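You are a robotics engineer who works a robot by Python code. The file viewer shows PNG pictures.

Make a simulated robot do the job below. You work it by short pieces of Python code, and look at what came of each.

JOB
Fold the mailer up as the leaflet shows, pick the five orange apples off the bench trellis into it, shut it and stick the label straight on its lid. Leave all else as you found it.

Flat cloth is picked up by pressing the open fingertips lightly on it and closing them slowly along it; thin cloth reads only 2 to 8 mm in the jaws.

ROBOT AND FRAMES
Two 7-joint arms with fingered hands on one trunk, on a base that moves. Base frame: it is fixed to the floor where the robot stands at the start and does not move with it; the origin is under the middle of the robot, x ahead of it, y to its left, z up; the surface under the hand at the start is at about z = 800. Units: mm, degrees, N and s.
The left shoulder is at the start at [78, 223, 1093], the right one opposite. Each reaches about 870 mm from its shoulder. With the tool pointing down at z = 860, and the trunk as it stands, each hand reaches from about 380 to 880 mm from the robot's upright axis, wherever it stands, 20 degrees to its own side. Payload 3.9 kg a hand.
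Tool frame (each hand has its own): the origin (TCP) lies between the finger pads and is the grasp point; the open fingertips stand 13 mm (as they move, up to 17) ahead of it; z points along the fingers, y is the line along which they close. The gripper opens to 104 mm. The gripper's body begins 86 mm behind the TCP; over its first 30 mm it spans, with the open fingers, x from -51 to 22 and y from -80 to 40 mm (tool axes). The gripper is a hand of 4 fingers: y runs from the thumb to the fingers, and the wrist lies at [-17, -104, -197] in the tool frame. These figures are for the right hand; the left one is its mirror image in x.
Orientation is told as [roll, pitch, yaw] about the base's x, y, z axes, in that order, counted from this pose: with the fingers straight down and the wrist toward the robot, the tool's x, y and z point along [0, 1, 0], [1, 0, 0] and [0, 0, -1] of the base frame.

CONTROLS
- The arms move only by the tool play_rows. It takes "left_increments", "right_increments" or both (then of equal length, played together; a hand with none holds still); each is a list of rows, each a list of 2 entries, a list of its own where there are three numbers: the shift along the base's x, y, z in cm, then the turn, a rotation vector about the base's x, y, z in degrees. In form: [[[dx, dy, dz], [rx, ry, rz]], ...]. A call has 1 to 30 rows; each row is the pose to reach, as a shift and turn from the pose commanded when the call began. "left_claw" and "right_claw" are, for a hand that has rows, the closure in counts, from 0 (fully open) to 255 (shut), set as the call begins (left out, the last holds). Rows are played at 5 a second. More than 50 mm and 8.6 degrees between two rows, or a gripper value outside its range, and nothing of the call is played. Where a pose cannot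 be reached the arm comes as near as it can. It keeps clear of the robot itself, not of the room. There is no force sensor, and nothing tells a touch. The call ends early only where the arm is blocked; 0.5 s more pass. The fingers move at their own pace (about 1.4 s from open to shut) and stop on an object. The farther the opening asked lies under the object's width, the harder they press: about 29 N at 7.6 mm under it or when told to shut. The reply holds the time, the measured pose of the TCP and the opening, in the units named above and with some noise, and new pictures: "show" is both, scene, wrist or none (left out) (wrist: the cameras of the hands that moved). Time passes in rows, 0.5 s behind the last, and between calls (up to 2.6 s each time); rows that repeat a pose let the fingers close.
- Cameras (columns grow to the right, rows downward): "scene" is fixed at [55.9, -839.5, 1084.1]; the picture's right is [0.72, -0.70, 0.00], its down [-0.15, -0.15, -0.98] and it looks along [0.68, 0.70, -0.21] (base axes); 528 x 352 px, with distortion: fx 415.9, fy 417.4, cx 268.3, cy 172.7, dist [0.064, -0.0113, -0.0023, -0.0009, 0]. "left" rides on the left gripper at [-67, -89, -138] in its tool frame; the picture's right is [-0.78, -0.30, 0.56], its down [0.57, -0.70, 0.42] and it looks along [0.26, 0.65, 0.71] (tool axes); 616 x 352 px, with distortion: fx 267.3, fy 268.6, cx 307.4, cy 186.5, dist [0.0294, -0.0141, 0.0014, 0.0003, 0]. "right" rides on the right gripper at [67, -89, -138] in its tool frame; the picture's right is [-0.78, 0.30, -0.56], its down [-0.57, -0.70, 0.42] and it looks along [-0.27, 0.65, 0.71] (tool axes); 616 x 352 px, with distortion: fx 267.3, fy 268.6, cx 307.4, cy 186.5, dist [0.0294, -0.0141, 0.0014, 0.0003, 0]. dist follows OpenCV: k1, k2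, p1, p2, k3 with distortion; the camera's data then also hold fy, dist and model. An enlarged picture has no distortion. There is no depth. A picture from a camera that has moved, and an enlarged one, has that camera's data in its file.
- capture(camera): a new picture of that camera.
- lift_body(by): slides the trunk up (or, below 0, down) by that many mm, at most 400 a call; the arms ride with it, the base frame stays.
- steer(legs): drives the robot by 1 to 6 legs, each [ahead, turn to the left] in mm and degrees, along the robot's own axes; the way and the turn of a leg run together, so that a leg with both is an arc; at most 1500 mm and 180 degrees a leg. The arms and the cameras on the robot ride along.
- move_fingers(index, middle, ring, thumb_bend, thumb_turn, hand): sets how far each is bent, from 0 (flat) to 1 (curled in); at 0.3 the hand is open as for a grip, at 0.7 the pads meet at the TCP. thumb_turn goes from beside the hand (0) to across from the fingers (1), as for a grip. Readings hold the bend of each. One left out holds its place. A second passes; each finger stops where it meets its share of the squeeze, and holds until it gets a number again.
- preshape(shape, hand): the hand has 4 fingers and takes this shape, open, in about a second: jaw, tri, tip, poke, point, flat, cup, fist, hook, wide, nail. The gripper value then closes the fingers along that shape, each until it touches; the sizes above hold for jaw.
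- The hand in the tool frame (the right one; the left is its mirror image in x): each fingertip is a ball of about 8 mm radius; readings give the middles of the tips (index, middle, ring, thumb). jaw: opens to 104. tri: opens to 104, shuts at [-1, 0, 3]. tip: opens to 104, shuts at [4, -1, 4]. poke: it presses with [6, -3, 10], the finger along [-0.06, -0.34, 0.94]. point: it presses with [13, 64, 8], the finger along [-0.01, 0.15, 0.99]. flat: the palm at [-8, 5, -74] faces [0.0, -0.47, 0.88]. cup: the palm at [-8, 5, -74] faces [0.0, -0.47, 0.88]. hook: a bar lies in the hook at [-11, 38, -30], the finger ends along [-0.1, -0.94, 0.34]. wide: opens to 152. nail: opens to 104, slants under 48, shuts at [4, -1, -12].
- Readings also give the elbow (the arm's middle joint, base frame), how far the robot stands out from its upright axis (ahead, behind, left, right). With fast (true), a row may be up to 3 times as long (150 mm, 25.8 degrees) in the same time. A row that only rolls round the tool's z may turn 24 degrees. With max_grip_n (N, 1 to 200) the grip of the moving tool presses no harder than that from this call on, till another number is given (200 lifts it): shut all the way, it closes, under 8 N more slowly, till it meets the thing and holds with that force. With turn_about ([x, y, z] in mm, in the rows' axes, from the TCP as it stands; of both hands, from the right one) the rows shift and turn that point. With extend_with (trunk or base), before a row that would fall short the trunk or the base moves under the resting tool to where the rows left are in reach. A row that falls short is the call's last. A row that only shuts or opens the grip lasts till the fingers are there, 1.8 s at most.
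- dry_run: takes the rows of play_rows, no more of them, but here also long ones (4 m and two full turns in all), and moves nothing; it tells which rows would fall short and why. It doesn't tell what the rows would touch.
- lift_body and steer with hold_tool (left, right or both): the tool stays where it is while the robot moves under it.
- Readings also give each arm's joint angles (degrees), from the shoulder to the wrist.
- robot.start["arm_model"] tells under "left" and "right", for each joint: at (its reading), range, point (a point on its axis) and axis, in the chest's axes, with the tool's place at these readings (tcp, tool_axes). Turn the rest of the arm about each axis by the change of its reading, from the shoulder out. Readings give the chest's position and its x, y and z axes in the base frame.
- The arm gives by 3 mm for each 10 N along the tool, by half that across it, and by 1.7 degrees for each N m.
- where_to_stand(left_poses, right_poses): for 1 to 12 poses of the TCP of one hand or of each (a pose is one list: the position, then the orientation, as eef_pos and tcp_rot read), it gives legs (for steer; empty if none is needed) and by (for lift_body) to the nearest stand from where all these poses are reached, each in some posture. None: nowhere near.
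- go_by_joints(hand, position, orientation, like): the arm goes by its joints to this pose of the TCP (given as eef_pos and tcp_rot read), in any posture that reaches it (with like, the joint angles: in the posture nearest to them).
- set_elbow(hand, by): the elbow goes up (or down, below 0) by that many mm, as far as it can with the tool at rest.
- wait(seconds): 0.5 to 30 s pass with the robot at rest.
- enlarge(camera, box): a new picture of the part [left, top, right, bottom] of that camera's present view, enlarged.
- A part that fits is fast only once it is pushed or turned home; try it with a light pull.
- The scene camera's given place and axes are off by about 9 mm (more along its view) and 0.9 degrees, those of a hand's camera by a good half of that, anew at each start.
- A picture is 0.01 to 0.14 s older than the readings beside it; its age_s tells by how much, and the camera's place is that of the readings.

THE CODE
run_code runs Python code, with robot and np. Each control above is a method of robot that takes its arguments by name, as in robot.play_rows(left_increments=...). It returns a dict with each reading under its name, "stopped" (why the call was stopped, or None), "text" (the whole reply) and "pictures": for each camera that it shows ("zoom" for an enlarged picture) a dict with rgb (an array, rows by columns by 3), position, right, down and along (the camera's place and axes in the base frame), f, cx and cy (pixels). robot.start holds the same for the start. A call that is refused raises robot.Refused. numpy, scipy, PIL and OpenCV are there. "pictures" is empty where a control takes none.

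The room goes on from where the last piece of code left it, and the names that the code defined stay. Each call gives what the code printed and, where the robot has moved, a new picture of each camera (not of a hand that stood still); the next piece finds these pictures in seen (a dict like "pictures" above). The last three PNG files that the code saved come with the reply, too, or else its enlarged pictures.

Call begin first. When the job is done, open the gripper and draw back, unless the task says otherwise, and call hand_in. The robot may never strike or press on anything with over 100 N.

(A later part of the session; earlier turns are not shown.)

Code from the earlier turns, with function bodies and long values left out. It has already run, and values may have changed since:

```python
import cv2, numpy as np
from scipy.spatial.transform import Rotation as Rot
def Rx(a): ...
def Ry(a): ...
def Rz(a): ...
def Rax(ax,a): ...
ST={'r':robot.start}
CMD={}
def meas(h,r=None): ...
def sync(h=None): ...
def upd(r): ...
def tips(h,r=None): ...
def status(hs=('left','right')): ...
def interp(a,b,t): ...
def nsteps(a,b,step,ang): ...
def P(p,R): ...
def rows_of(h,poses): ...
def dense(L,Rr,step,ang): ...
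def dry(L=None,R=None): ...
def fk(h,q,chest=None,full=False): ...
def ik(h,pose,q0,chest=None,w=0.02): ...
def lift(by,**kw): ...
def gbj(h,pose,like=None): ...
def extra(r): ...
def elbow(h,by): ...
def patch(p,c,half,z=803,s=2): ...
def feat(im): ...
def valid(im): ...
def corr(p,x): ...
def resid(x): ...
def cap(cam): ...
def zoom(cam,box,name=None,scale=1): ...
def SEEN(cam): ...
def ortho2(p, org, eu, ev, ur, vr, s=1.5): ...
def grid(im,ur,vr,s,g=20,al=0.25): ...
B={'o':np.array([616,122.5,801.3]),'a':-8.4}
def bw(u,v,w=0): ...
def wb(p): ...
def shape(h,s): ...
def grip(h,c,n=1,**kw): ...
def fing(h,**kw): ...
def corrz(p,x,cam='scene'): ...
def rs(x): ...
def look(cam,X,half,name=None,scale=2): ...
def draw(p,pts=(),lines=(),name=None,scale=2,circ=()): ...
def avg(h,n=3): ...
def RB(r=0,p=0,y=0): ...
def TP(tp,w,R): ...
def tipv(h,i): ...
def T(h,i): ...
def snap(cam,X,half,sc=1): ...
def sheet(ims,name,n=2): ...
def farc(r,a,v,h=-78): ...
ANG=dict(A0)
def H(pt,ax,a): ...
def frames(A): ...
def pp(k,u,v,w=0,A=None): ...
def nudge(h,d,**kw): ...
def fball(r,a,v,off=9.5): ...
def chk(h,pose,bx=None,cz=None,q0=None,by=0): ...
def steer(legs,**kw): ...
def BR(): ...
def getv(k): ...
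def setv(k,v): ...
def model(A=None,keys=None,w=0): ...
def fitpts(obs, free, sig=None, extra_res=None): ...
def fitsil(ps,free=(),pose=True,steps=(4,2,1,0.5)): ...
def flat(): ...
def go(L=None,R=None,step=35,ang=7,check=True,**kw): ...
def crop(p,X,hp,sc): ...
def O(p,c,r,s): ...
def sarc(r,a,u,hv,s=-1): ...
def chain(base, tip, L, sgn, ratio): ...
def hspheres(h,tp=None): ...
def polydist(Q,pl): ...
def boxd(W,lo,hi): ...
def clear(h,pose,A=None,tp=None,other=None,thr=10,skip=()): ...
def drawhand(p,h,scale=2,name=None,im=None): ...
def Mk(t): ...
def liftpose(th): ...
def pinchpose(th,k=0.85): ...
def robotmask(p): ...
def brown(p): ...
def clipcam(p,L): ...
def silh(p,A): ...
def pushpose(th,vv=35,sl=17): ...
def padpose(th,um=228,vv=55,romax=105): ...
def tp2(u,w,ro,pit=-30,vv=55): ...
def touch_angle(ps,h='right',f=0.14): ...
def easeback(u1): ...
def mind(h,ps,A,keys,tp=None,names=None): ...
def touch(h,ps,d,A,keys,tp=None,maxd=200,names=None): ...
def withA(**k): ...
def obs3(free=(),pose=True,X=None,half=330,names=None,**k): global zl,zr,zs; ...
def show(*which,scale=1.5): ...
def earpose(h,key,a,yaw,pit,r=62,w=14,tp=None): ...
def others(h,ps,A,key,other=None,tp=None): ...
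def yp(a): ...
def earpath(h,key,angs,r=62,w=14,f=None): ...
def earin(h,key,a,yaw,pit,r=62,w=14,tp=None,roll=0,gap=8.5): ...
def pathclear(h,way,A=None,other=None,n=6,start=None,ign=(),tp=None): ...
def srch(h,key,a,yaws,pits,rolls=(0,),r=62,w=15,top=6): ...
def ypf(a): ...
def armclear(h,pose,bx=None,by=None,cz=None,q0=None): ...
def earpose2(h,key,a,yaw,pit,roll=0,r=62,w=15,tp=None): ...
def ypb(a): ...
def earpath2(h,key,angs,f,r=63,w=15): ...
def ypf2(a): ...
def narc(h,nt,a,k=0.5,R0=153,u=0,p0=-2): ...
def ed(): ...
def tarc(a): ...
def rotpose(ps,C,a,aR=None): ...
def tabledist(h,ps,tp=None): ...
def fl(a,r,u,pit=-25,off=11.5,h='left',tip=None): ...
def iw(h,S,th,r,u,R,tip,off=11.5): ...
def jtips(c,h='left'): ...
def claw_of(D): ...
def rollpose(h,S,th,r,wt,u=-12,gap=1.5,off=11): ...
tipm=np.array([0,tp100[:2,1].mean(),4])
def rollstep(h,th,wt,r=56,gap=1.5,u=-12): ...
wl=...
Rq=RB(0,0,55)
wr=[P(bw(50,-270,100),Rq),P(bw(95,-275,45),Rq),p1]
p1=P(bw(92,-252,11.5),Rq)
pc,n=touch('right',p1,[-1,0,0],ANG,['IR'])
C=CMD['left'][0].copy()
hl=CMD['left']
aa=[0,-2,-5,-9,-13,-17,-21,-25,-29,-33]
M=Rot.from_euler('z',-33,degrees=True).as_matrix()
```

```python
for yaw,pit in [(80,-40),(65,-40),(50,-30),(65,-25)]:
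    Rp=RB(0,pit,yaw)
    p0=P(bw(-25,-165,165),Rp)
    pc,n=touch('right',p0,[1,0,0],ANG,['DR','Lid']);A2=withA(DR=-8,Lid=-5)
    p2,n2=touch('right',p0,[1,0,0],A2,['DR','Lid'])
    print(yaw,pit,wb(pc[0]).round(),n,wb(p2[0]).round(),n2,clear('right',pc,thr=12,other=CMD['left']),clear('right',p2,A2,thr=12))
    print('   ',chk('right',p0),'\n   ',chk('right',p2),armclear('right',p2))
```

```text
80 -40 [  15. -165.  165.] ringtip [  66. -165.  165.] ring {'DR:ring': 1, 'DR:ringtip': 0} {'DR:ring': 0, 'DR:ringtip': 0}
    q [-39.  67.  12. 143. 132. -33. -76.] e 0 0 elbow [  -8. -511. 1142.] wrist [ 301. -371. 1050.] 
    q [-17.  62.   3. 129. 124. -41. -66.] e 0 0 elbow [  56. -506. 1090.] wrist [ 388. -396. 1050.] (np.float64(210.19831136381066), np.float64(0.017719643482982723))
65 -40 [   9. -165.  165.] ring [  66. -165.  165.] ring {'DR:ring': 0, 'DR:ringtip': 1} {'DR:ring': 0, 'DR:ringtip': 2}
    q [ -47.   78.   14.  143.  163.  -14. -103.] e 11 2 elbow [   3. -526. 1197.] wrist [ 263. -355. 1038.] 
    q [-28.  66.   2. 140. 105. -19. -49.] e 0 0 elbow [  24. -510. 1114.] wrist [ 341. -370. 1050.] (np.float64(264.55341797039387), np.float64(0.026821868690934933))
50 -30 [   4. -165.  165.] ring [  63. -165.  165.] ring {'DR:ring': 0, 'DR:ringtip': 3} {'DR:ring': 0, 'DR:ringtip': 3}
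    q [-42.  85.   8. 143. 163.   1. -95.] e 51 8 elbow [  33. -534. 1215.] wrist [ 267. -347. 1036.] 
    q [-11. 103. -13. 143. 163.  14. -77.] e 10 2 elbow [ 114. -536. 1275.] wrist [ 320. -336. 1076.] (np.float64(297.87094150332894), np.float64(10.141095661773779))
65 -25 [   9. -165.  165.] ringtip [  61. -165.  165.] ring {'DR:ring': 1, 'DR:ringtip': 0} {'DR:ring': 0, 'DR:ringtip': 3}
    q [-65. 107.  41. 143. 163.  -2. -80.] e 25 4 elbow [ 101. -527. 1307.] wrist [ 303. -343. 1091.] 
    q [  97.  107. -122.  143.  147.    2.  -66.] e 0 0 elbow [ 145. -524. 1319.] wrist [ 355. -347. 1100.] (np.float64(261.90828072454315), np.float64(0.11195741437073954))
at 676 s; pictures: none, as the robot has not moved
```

```python
hl=CMD['left']
steer([[-70,0]],hold_tool='both')
nudge('left',[0,0,8],quiet=True);sync('left');go(L=hl,step=10)
Rp=RB(0,-40,80)
p0=P(bw(-5,-165,165),Rp)
pc,n=touch('right',p0,[1,0,0],ANG,['DR','Lid']);A2=withA(DR=-5,Lid=-5);p2,n2=touch('right',p0,[1,0,0],A2,['DR','Lid'])
w0=[P(bw(20,-260,160),RB(0,-25,75)),P(bw(-5,-215,165),Rp),p0,pc]
pathclear('right',w0,other=CMD['left'])
go(R=w0,step=30)
go(R=p2,step=10)
ANG.update(DR=5,Lid=-5)
obs3(['DR','Lid','Bk'],pose=False);show('s','l','r')
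```

```text
{}
left pos [462.2  13.6 816.7] rot [  0.2   0.3 -79.5] err [0. 0. 0.] [0. 0. 0.] gap 12.8 jaw q [ 17  19 -28 103  50 -79 -41]
right pos [ 468.9 -316.7  883.8] rot [-0.2  0.1 49. ] err [0. 0. 0.] [0. 0. 0.] gap 15.0 jaw q [ 47  92 -71 118  95 -28 -19]
t 678.1 chest [-39.7, -26.0, 1219.9] base [-39.7, -27.2, -0.4] stopped None
left pos [460.7  12.6 815.8] rot [  0.3  -0.2 -79.4] err [-2.6 -0.6  3.8] [-0.1 -0.3  0.2] gap 13.5 jaw q [ 16  19 -28 104  50 -79 -41]
t 679.6 chest [-40.5, -25.7, 1220.5] base [-39.6, -27.2, -0.4] stopped None
  -> [  20. -260.  160.] {}
  -> [  -5. -215.  165.] {}
  -> [  -5. -165.  165.] {}
  -> [  15. -165.  165.] {'DR:ring': 1, 'DR:ringtip': 0}
right pos [ 412.4 -190.3  967.6] rot [ -0.1 -40.2  64.4] err [-1.8 -1.2  1.1] [ 0.1 -0.2  0.3] gap 15.1 jaw q [ -8  73  -6 126 136 -33 -73]
t 682.8 chest [-41.3, -24.4, 1221.1] base [-39.6, -27.2, -0.4] stopped None
right pos [ 463.6 -202.8  965.9] rot [ -0.2 -40.2  64.4] err [ 1.9 -0.2 -0.6] [ 0.1 -0.2  0.2] gap 15.1 jaw q [  3  69 -12 116 134 -38 -71]
t 684.9 chest [-41.2, -24.8, 1217.8] base [-39.6, -27.2, -0.4] stopped None
{'DR': 7.2, 'Lid': -8.8, 'Bk': 85.5}
at 685 s; pictures: scene, right, a.png, b.png, c.png
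```

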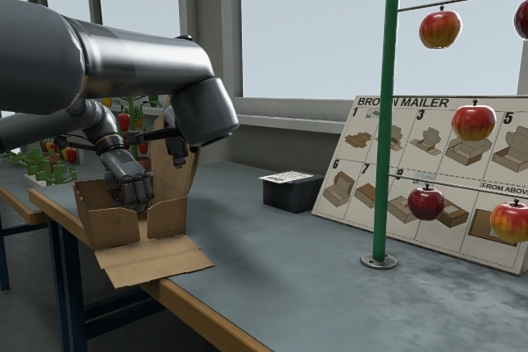

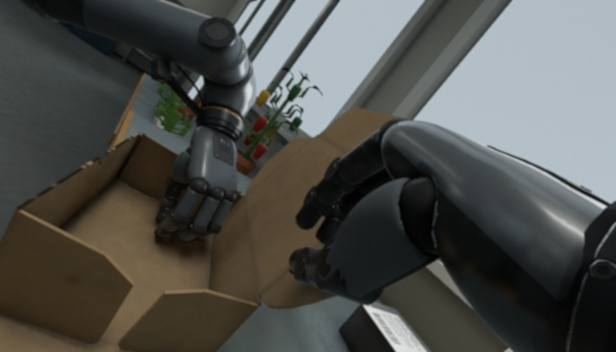

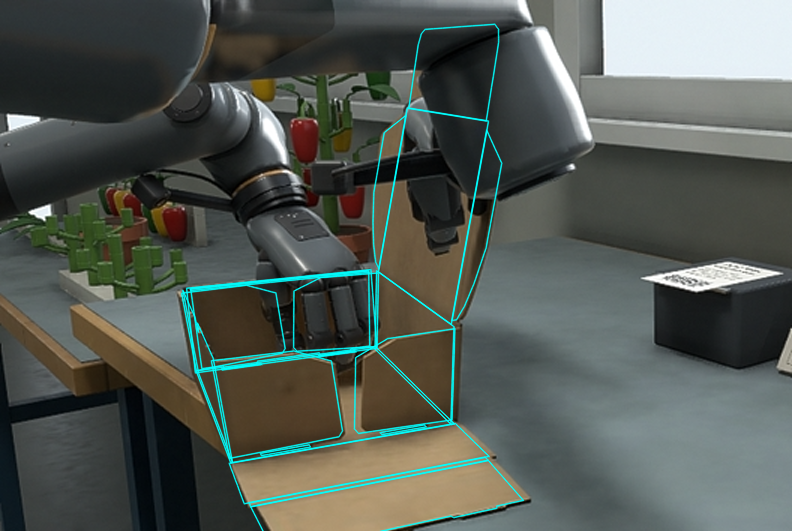

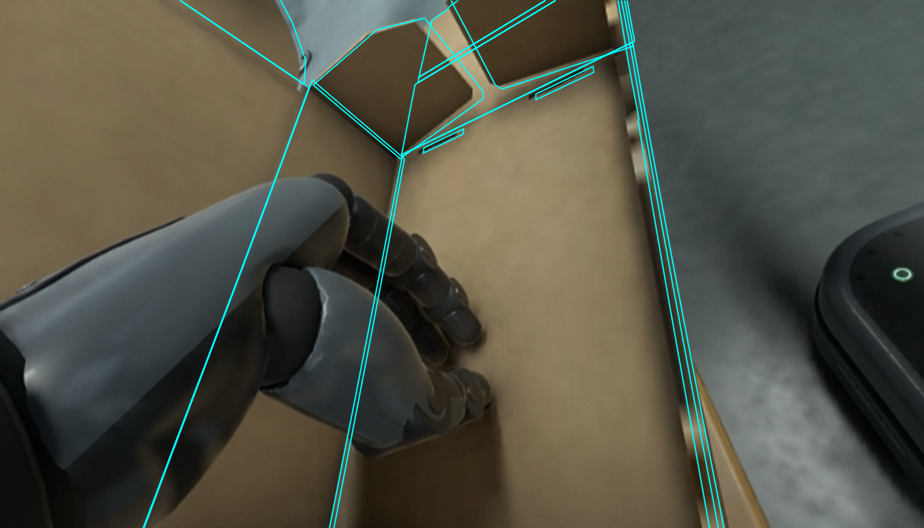

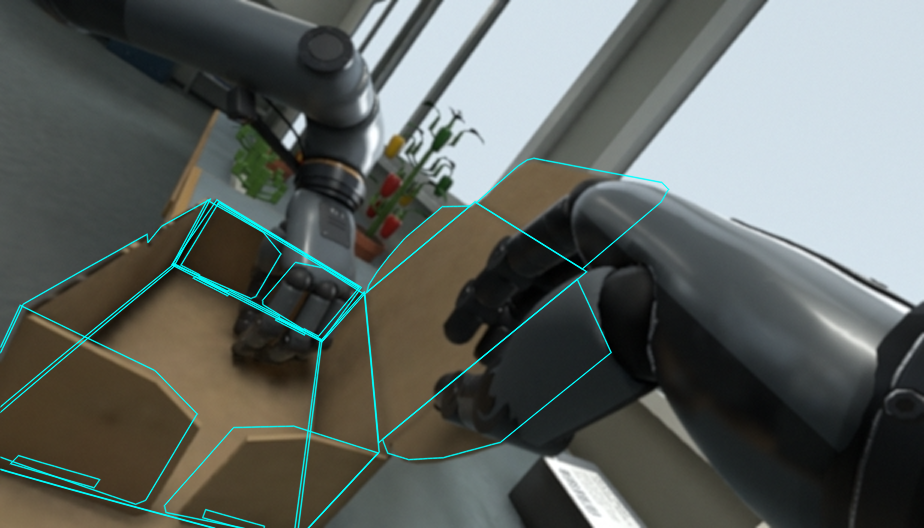

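```python
go(R=[P(bw(10,-170,165),Rp),P(bw(0,-260,165),RB(0,-30,80))],step=20)
ANG.update(DR=18,Lid=-2)
obs3(['DR','Lid','Bk','F','EBR','EFR'],pose=True);show('s','l','r')
```

```text
right pos [ 375.9 -276.8  967.4] rot [  0.1 -30.   64. ] err [ 2.1 -0.5  0.9] [0.  0.1 0. ] gap 15.1 jaw q [-29  79  15 126 138 -43 -72]
t 687.1 chest [-40.9, -27.1, 1219.1] base [-39.6, -27.2, -0.4] stopped None
{'x': 445.3, 'y': -27.3, 'a': -14.4, 'DR': 20.2, 'Lid': -5.0, 'Bk': 85.5, 'F': 87.8, 'EBR': 82.8, 'EFR': 78.2}
at 687 s; pictures: scene, right, a.png, b.png, c.png
```

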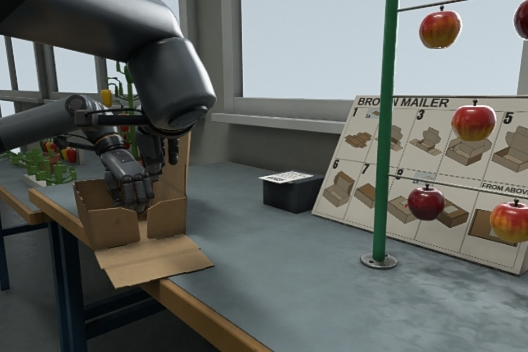

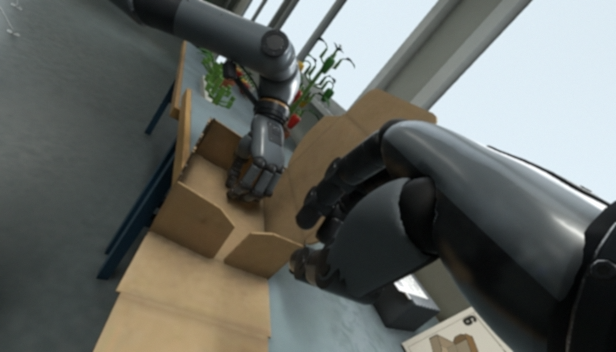

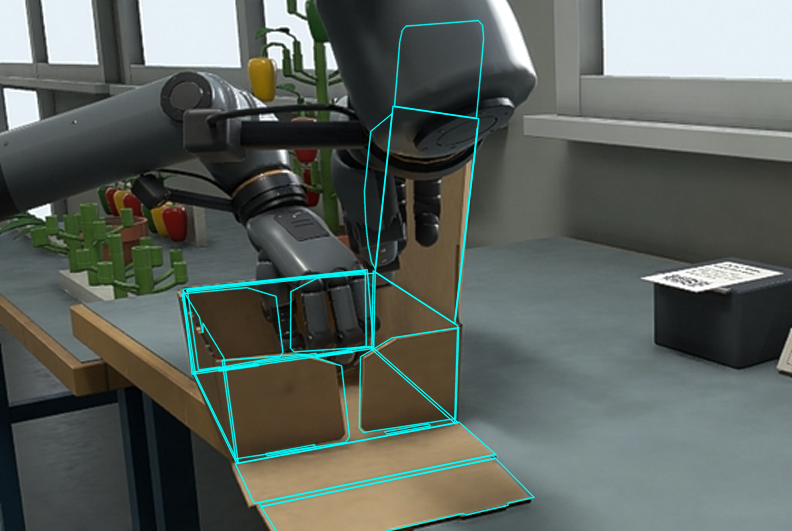

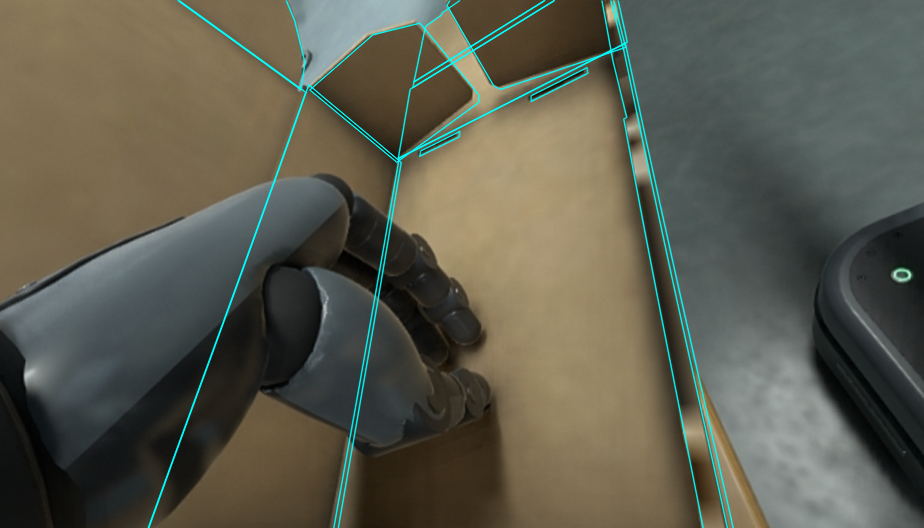

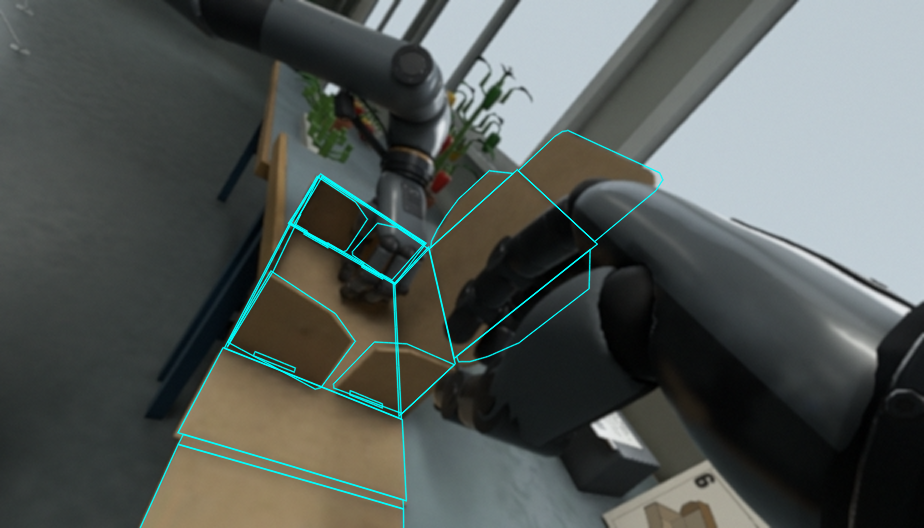

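```python
Rp=RB(0,-40,80)
A2=withA(DR=-18,Lid=-14);p3,n2=touch('right',P(bw(-5,-165,160),Rp),[1,0,0],A2,['DR','Lid']);print(wb(p3[0]),n2,clear('right',p3,A2,thr=15))
go(R=[P(bw(10,-175,160),Rp),P(bw(35,-165,160),Rp)],step=25,quiet=True)
go(R=p3,step=10)
i1=draw(cap('left'),scale=1)
go(R=[P(bw(20,-170,160),Rp),P(bw(-30,-290,130),RB(0,-25,85))],step=20)
ANG.update(DR=5,Lid=-8)
obs3(['DR','Lid','Bk'],pose=True);show('s','l','r')
```

```text
[  89.8 -165.   160. ] ringtip {'DR:ring': 1, 'DR:ringtip': 0}
right pos [ 492.8 -208.4  962.3] rot [  0.2 -39.7  65.6] err [1.8 1.1 0.8] [-0.2  0.3  0.2] gap 15.1 jaw q [  9  64 -14 109 131 -44 -70]
t 690.3 chest [-39.5, -24.3, 1219.0] base [-39.6, -27.2, -0.4] stopped None
right pos [ 343.7 -299.3  931.3] rot [  0.  -25.1  70.3] err [-0.1  1.4 -0.2] [ 0.1 -0.  -0.2] gap 15.1 jaw q [-31  80  13 122 137 -50 -79]
t 693.7 chest [-39.6, -25.9, 1222.2] base [-39.6, -27.2, -0.4] stopped None
{'x': 445.3, 'y': -33.3, 'a': -12.1, 'DR': -1.0, 'Lid': -4.2, 'Bk': 85.5}
at 694 s; pictures: scene, right, a.png, b.png, c.png
```

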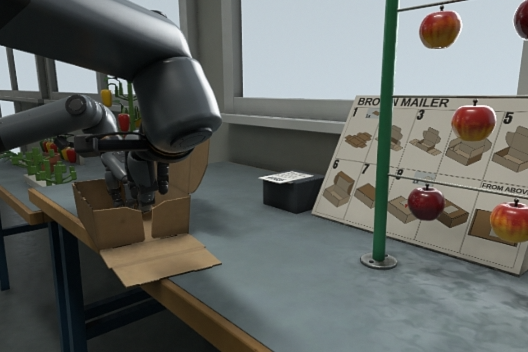

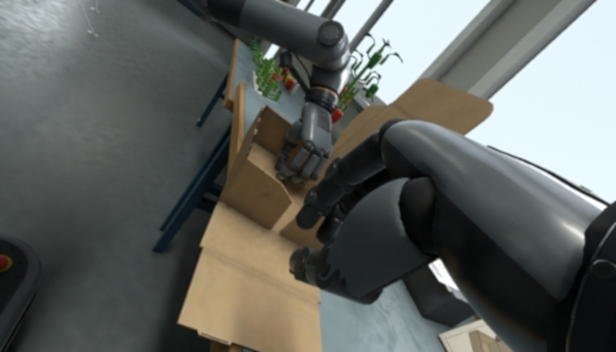

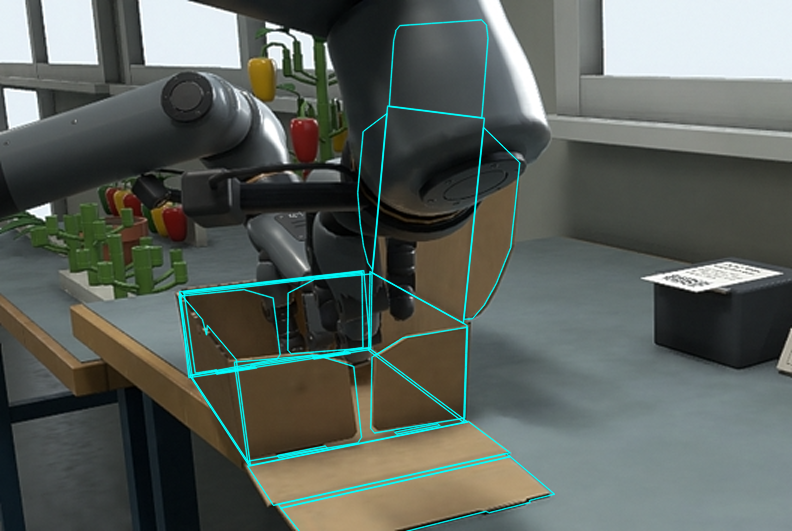

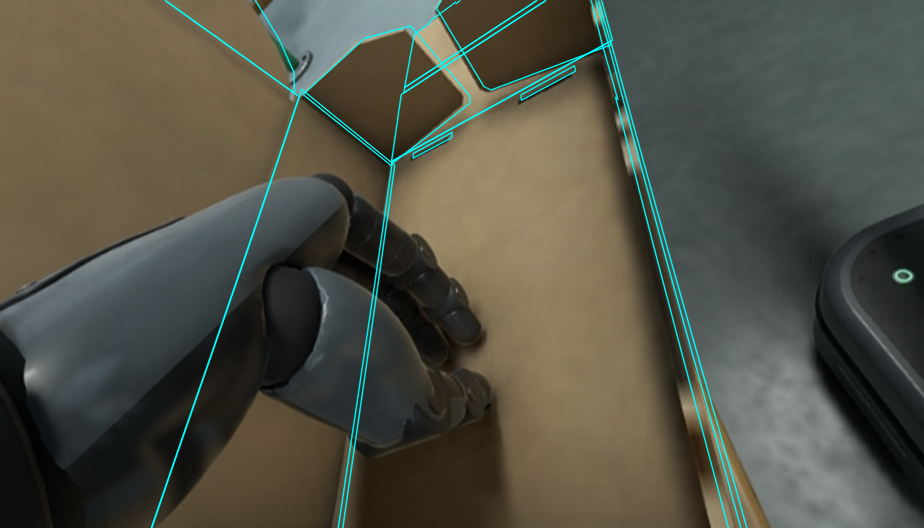

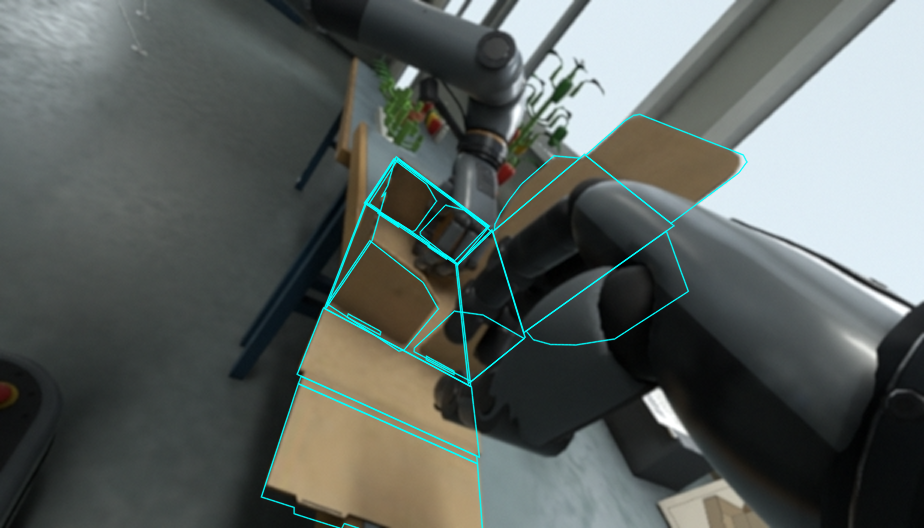

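```python
ANG['F']=86
go(R=P(bw(-60,-370,110),RB(0,-25,88)),step=35)
shape('right','flat');upd(robot.wait(seconds=1.5));tpr_=np.array(ST['r']['right_fingertips']);print(tpr_);mr=tpr_[1]
obs3([],pose=True)
z=look('right',bw(-30,-280,0),120)
edge=[[379+0.054*y,y,799] for y in (-200,-420)]
draw(z,lines=model()+[edge],name='c.png',scale=2);show('s','r')
```

```text
right pos [ 310.6 -379.6  913.3] rot [ -0.2 -25.2  76.1] err [1.3 3.1 1.8] [ 0.2 -0.2  0.1] gap 15.1 jaw q [-34  76  18 110 140 -69 -91]
t 694.8 chest [-40.3, -27.6, 1223.2] base [-39.6, -27.2, -0.4] stopped None
right flat [[15.8, 94.1, -22.2], [-10.7, 100.7, -13.7], [-38.4, 94.2, -19.9], [44.3, 52.8, -44.6]] [0.01, 0.03, 0.03, 0.71, 0.05] 0.1
[[ 16.8  93.6 -20.4]
 [-11.4 106.4 -19.2]
 [-39.   97.2 -23.8]
 [ 41.6  55.4 -46.9]]
{'x': 448.3, 'y': -29.3, 'a': -12.4}
at 697 s; pictures: scene, right, c.png, a.png, b.png
```

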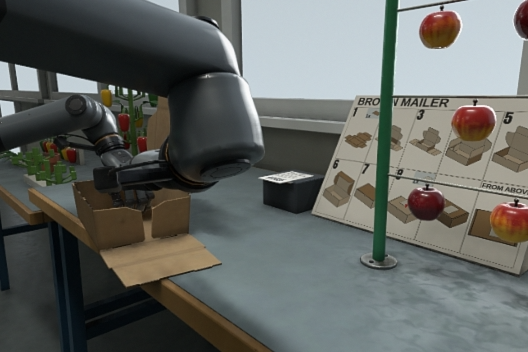

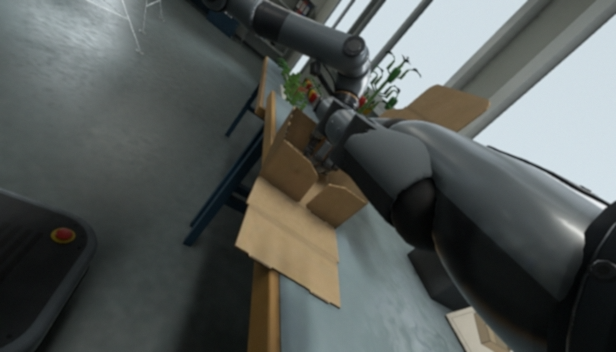

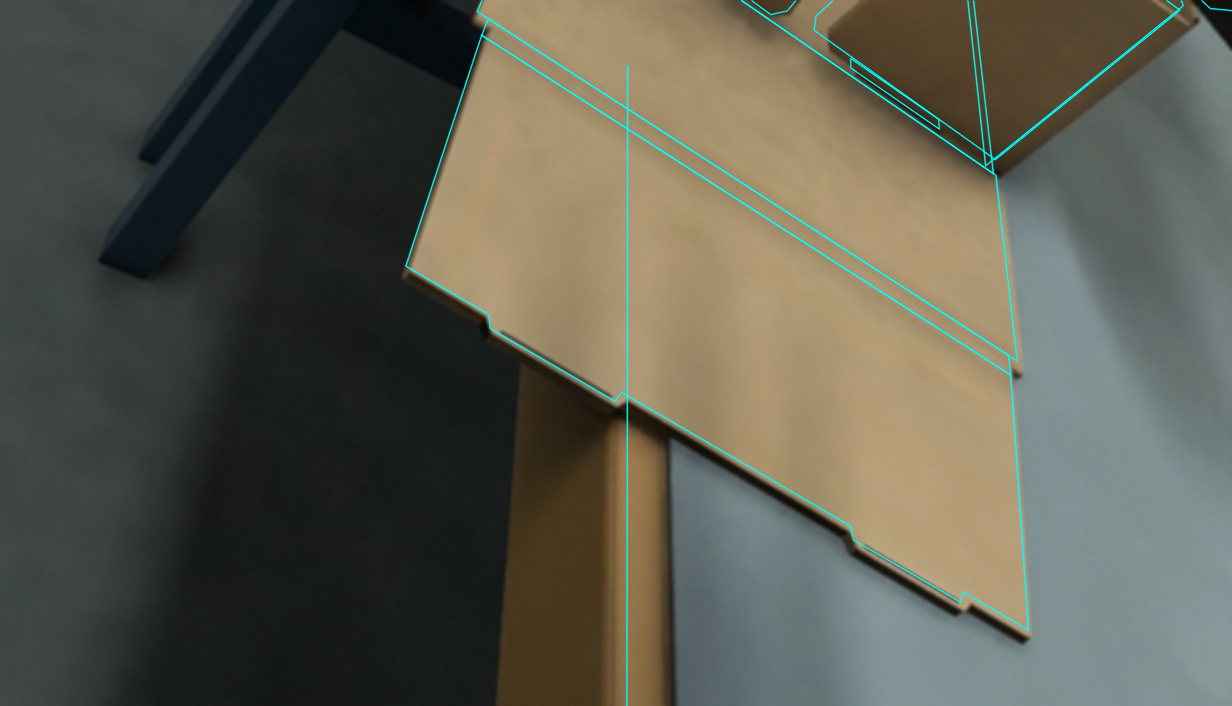

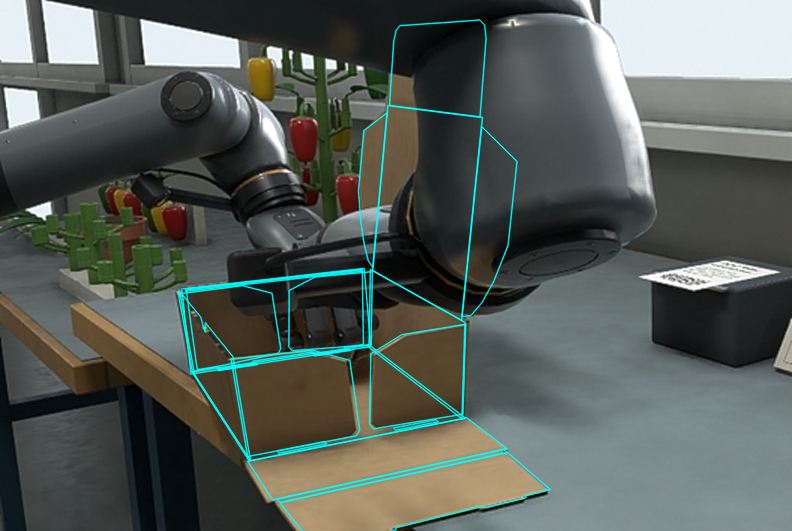

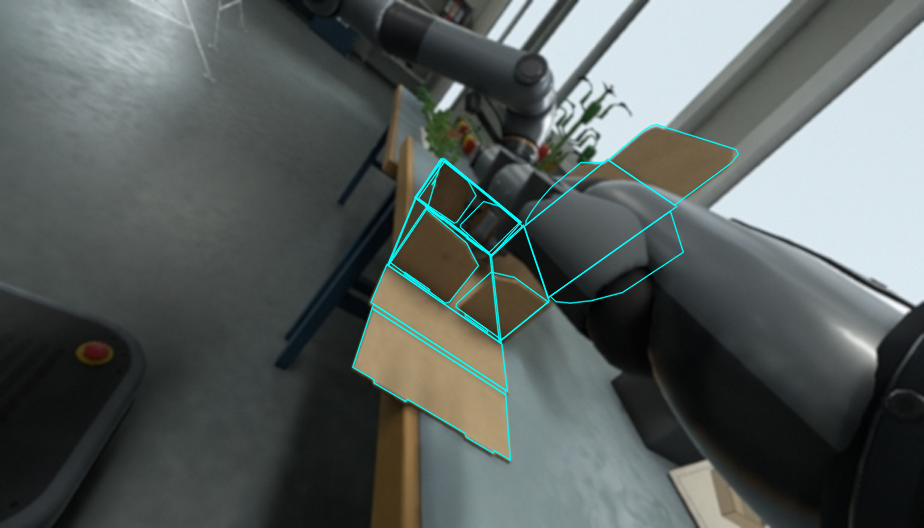

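```python
def fr(a,r,u,pit=-25,roll=0,off=11.5,yaw=90):
    ar=np.radians(a)
    X=bw(u,-(126+r*np.cos(ar)+(off-1.5)*np.sin(ar)),-1.5+r*np.sin(ar)-(off-1.5)*np.cos(ar))
    return TP(mr,X,RB(roll,pit,yaw))
Rf=RB(-6,-25,90)
way=[TP(mr,bw(-92,-325,45),Rf),TP(mr,bw(-92,-325,-40),Rf),TP(mr,bw(-90,-256,-40),Rf)]
for w_ in way: print(tabledist('right',w_),{k:v for k,v in clear('right',w_,thr=15).items() if 'table' not in k},chk('right',w_))
seq=[(-8,-89,-6),(0,-89,-6),(8,-88,-6),(14,-80,-6),(20,-58,-5),(28,-32,-3),(36,-12,0),(42,0,0)]
for a,u,ro in seq:
    ps_=fr(a,128,u,roll=ro);print(a,tabledist('right',ps_),{k:v for k,v in clear('right',ps_,withA(SR=max(a,0)),other=CMD['left'],thr=8).items() if 'table' not in k})
go(R=way,step=25)
go(R=[fr(a,128,u,roll=ro) for a,u,ro in seq],step=12)
ANG.update(SR=39,TR=3,IR=3)
obs3(['SR','TR'],pose=False);show('s','l','r')
```

```text
(61, 'ringtip') {} q [ -31.   63.    5.   97.  131.  -70. -111.] e 0 0 elbow [ -64. -504. 1109.] wrist [ 219. -584.  918.]
(39, 'ringtip') {} q [ -20.   53.   -4.   81.  124.  -73. -119.] e 0 0 elbow [ -34. -479. 1053.] wrist [ 219. -584.  833.]
(26, 'ringtip') {'IR:ring': 11} q [ -21.   52.   -8.   92.  121.  -63. -112.] e 0 0 elbow [ -39. -474. 1049.] wrist [ 236. -517.  833.]
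-8 (24, 'ringtip') {'IR:ring': 0, 'IR:ringtip': 7}
0 (25, 'ringtip') {'IR:middle': 5, 'IR:middletip': 6, 'IR:ring': -7, 'IR:ringtip': -8}
8 (26, 'ringtip') {'IR:middle': 5, 'IR:middletip': 5, 'IR:ring': -10, 'IR:ringtip': -7}
14 (26, 'ringtip') {'IR:middle': 1, 'IR:middletip': 0, 'IR:ring': -8, 'IR:ringtip': -4}
20 (29, 'ringtip') {'IR:index': 6, 'IR:middle': 2, 'IR:middletip': 0, 'IR:ring': -4, 'IR:ringtip': -1}
28 (44, 'middletip') {'IR:index': 5, 'IR:indextip': 8, 'IR:middle': 6, 'IR:middletip': 0, 'IR:ring': 1, 'IR:ringtip': 3}
36 (56, 'indextip') {'IR:middletip': 0, 'IR:ring': 6, 'IR:ringtip': 6}
42 (66, 'indextip') {'IR:middletip': 0, 'IR:ringtip': 7}
right pos [ 275.3 -343.5  699.2] rot [ -6.  -25.1  77.6] err [-2.4  0.5  1.1] [ 0.1 -0.  -0. ] gap 0.1 flat q [ -21   53   -8   92  121  -63 -112]
t 700.2 chest [-39.5, -25.3, 1220.4] base [-39.6, -27.2, -0.4] stopped None
right pos [ 370.5 -334.9  815. ] rot [  0.  -25.   77.6] err [ 1.   0.8 -0.8] [ 0.  -0.  -0.1] gap 0.1 flat q [ -8  63  -8  98 124 -67 -90]
t 704.3 chest [-39.2, -25.9, 1220.2] base [-39.6, -27.2, -0.4] stopped None
{'SR': 38.2, 'TR': 6.0}
at 704 s; pictures: scene, right, a.png, b.png, c.png
```

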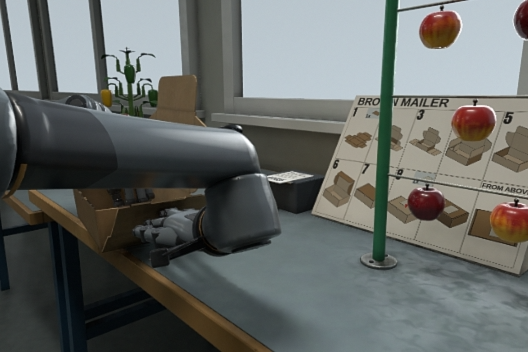

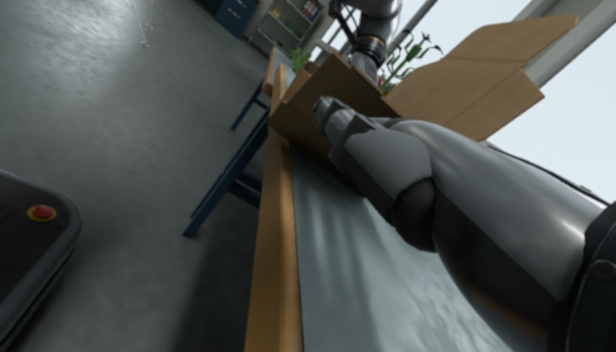

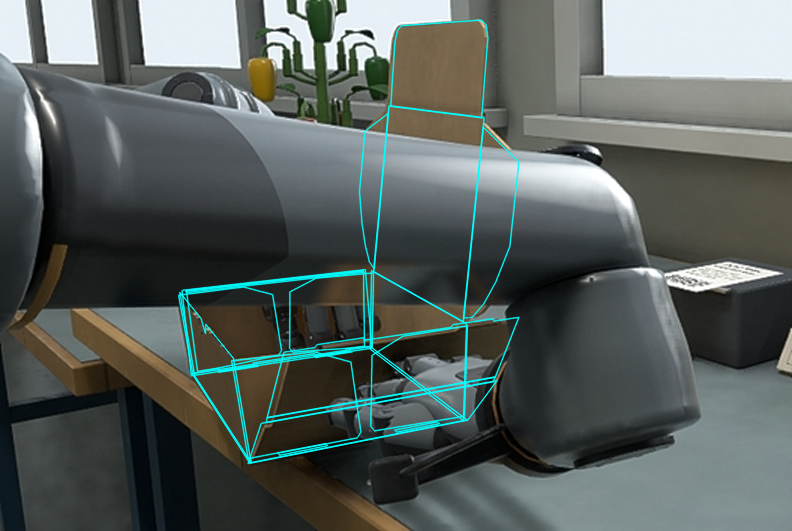

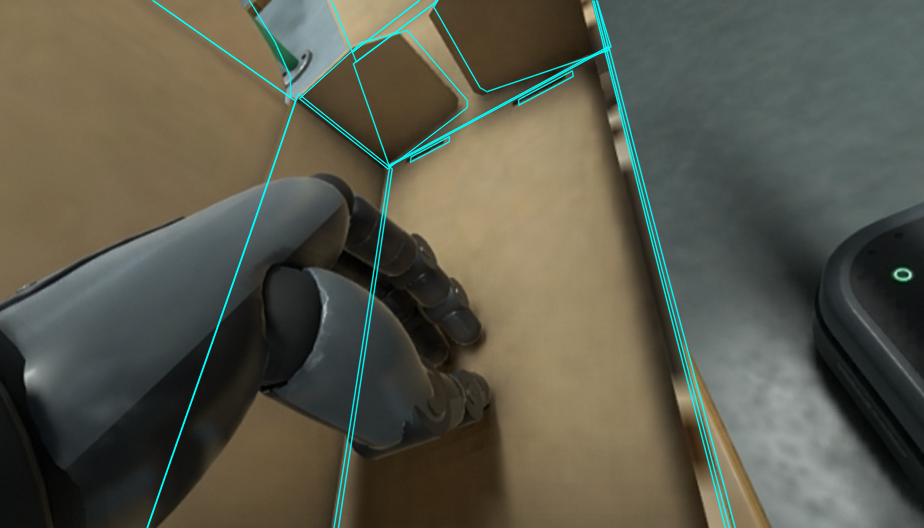

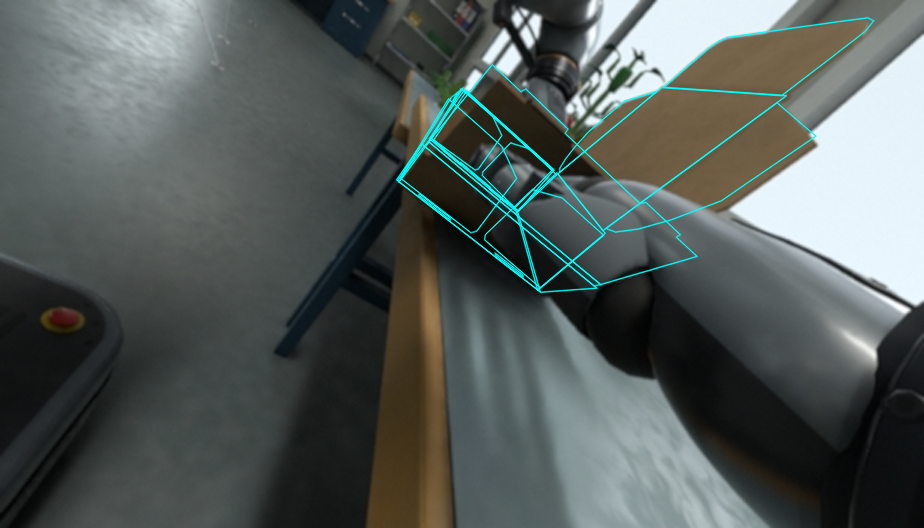

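```python
obs3(['DR','Lid'],pose=False)
print(wb(CMD['left'][0]))
go(R=[fr(a,128,-3) for a in (50,58,66,74,82,88,93)],step=12)
ANG.update(SR=86,TR=6,IR=6,EBR=88,EFR=88)
obs3(['SR','TR'],pose=True,X=bw(0,-60,90),half=250);show('s','l','r')
```

```text
{'DR': -4.0, 'Lid': -4.2}
[ 5.6 44.7 10.5]
right pos [ 386.7 -239.1  864.2] rot [  0.  -25.1  77.6] err [-0.9 -0.3 -1.8] [ 0.1 -0.  -0. ] gap 0.1 flat q [ -4  66 -13 114 120 -54 -74]
t 707.5 chest [-39.4, -25.8, 1220.2] base [-39.6, -27.2, -0.4] stopped None
{'x': 448.3, 'y': -28.3, 'a': -11.8, 'SR': 86.0, 'TR': 6.0}
at 708 s; pictures: scene, right, a.png, b.png, c.png
```

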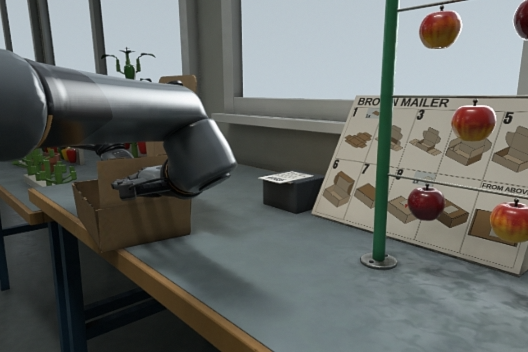

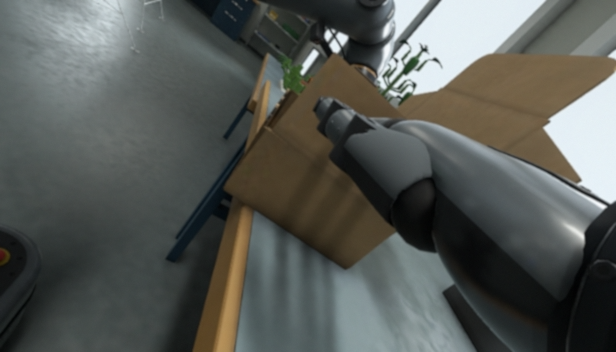

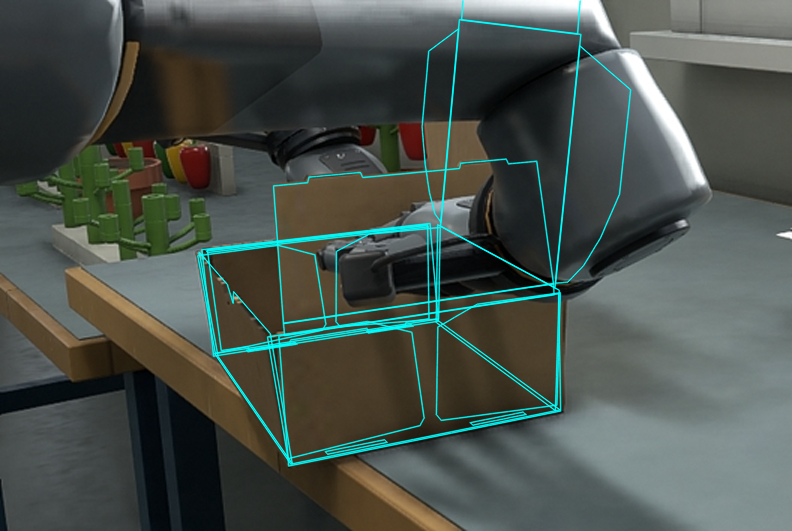

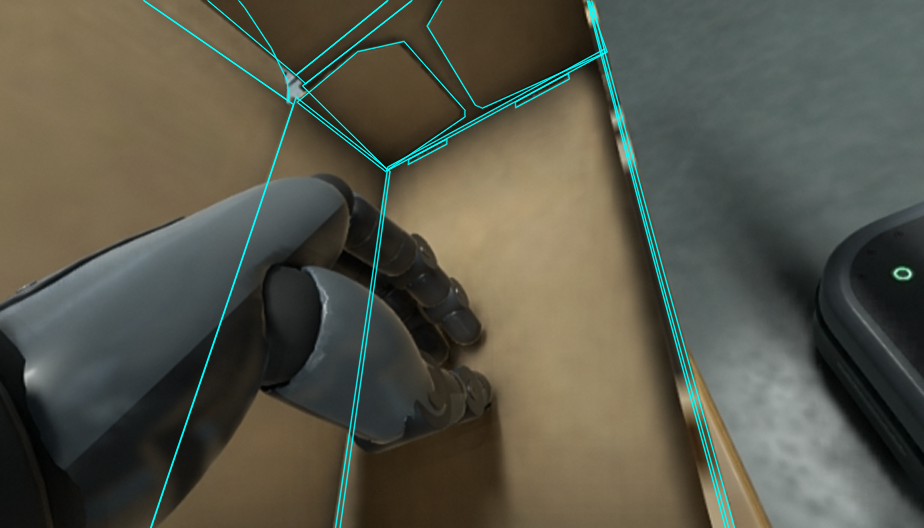

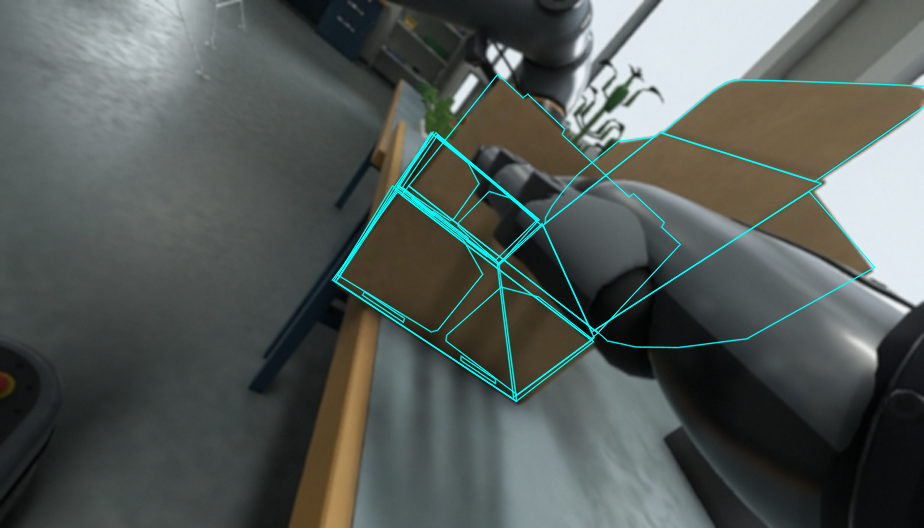

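```python
seq=[(90,15,48,-25),(91,28,54,-22),(91,42,58,-18),(91,56,58,-12),(91,70,58,-5)]
way=[]
for S_,th,r_,pit in seq:
    ps_,A=iw('right',S_,th,r_,0,RB(0,pit,90),mr);way.append(ps_)
    print(th,{k:v for k,v in clear('right',ps_,A,other=CMD['left'],thr=20).items() if k[:2]!='IR'},clear('left',CMD['left'],A,thr=15,skip=('floor','table')))
go(R=way,step=10)
ANG.update(SR=90.5,TR=34,IR=34,EBR=90,EFR=90)
obs3([],pose=True,X=bw(0,-60,90),half=250);show('s','l','r')
back=[iw('right',S_,th,r_,0,RB(0,pit,90),mr,off=14)[0] for S_,th,r_,pit in [(90,50,58,-12),(82,38,58,-20),(68,30,58,-25),(52,22,58,-25)]]
go(R=back,step=20)
go(R=P(bw(-10,-300,110),RB(0,-30,90)),quiet=True)
shape('right','jaw');grip('right',100,2);upd(robot.wait(seconds=1));grip('right',100,1)
ANG.update(SR=62,TR=12,IR=12,EBR=85,EFR=82)
obs3(['SR','TR'],pose=True,X=bw(0,-60,90),half=250)
```

```text
15 {} {}
28 {} {}
42 {} {}
56 {} {}
70 {} {}
right pos [ 402.8 -194.1  884.1] rot [ 0.1 -5.3 78.3] err [1.  1.5 0.5] [0.3 0.  0.1] gap 0.1 flat q [ 15  70 -32 125  91 -53 -40]
t 709.6 chest [-39.4, -25.6, 1220.2] base [-39.6, -27.2, -0.4] stopped None
{'x': 449.3, 'y': -29.3, 'a': -11.6}
right pos [ 382.2 -314.8  858.4] rot [ -0.2 -24.9  78.3] err [ 3.1 -0.2  0.8] [-0.1 -0.2 -0.2] gap 0.1 flat q [ -7  68  -8 105 128 -64 -85]
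t 712.2 chest [-39.8, -26.0, 1220.3] base [-39.6, -27.2, -0.4] stopped None
right jaw [[11.9, 60.6, 1.9], [-11.2, 62.7, 3.0], [-35.6, 63.5, -1.5], [7.9, -53.1, 4.2]] [0.3, 0.28, 0.27, 0.35, 0.93] 98.1
right 100 [[9.7, 38.8, 5.3], [-10.8, 38.8, 4.1], [-33.5, 39.8, 0.4], [-0.3, -40.2, 3.0]] [0.46, 0.46, 0.46, 0.46, 1.0] 63.1 {}
right 100 [[9.7, 38.8, 5.3], [-10.8, 38.8, 4.1], [-33.5, 39.8, 0.4], [-0.3, -40.2, 3.0]] [0.46, 0.46, 0.46, 0.46, 1.0] 63.1 {}
{'x': 448.3, 'y': -30.3, 'a': -11.6, 'SR': 62.0, 'TR': 15.0}
at 717 s; pictures: scene, right, a.png, b.png, c.png
```

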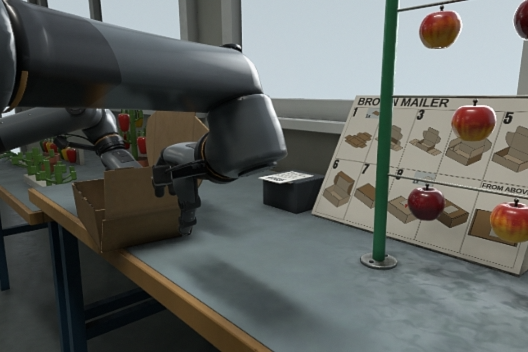

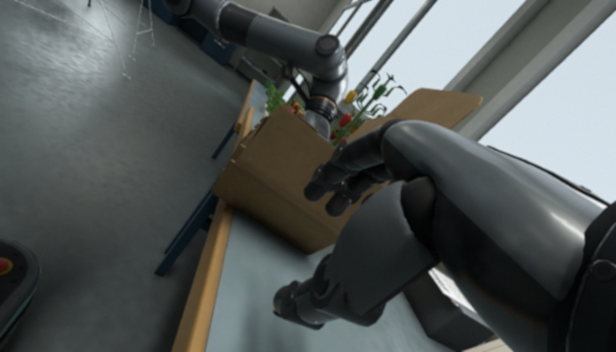

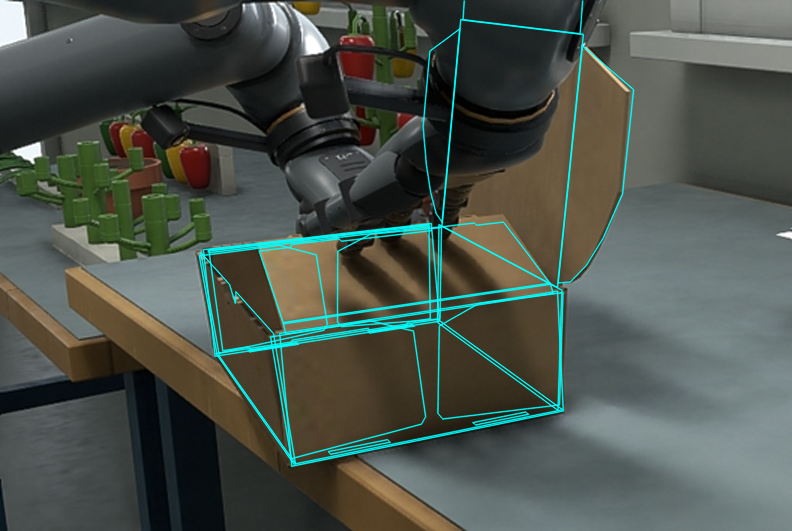

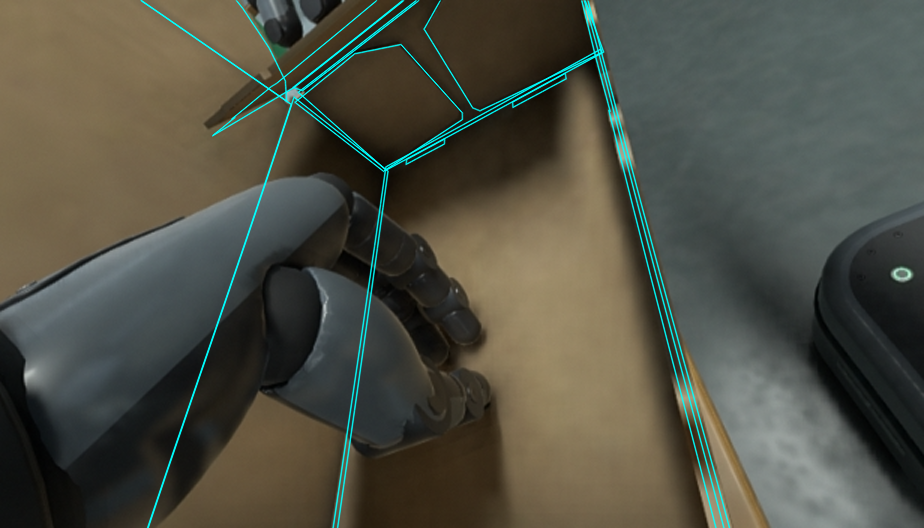

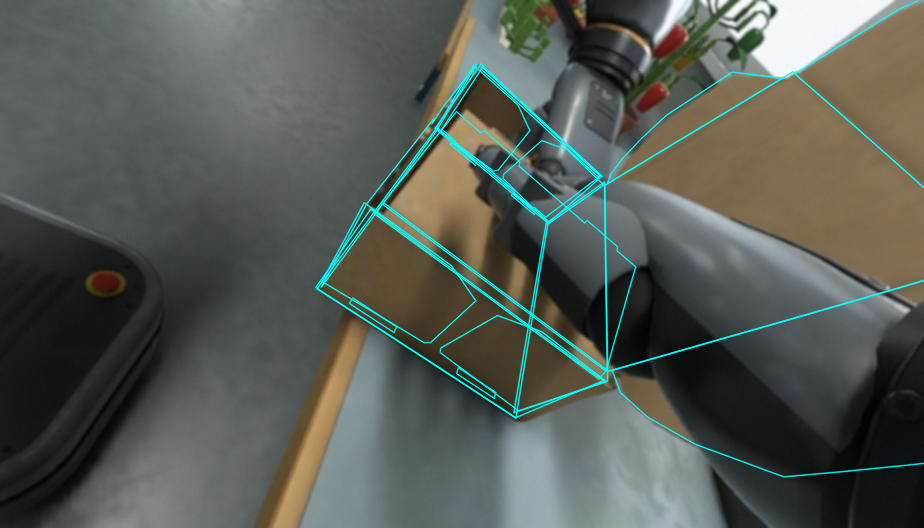

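```python
B['o'][1]=-29.8
ANG.update(EBR=89,EFR=89)
wayA=[]
for S_,th,r_,pit,off in [(62,26,55,-38,30),(62,26,55,-38,11),(75,28,56,-38,11),(88,30,57,-38,11),(90.5,45,58,-36,11),(90.5,60,57,-33,11),(90.5,75,56,-29,11)]:
    ps_,A=iw('right',S_,th,r_,-8,RB(0,pit,90),tipm,off);wayA.append(ps_)
    print(S_,th,{k:v for k,v in clear('right',ps_,A,other=CMD['left'],thr=12).items() if k[:2]!='IR'})
print({k:v for k,v in clear('right',rollpose('right',90.5,130,56,43,u=-8)[0],withA(SR=90,TR=65,IR=65),other=CMD['left'],thr=25,tp=jtips(133,'right')).items() if 'other' in k})
go(R=wayA+[rollpose('right',90.5,90,56,58,u=-8)[0],rollpose('right',90.5,100,56,55,u=-8)[0]],step=10)
ANG.update(SR=90,TR=50,IR=50)
i1=draw(cap('left'),lines=model(keys=['IR','floor']),scale=1)
for th,wt in [(110,52),(120,48),(130,43),(140,38),(150,33)]: rollstep('right',th,wt,u=-8)
obs3(pose=False,X=bw(0,-80,60),half=170);show('s','l','r')
```

```text
62 26 {}
62 26 {}
75 28 {}
88 30 {}
90.5 45 {}
90.5 60 {'SR:thumbtip': 8, 'TR:thumbtip': 8}
90.5 75 {'EFR:thumbtip': 6, 'SR:thumbtip': 3, 'TR:thumbtip': 7}
{}
right pos [ 420.  -124.9  871.6] rot [ -0.1 -19.7  78.6] err [-0.1  2.2 -0. ] [-0.2 -0.1  0.2] gap 64.0 jaw q [ 20  64 -39 120 100 -41 -49]
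t 723.3 chest [-39.2, -25.5, 1220.8] base [-39.6, -27.2, -0.4] stopped None
110 111 want D 75.3 tips [ 37.1  38.   36.8 -38.4] err [1.4 1.3 0.7] holder [-2.2 -1.6  3.9]
120 120 want D 71.6 tips [ 34.7  36.5  33.3 -35.6] err [-0.1  1.2  0. ] holder [-2.  -1.7  4. ]
130 133 want D 67.0 tips [ 33.3  32.6  32.4 -33.2] err [-0.7  1.1  0.1] holder [-2.  -1.8  3.7]
140 147 want D 61.1 tips [ 31.7  31.   30.5 -30.5] err [-1.1  0.1 -0.7] holder [-2.  -1.4  3.4]
150 165 want D 54.1 tips [ 25.2  25.   23.8 -22.2] err [0.3 0.2 0.2] holder [-1.8 -1.8  3.6]
at 731 s; pictures: scene, right, a.png, b.png, c.png
```

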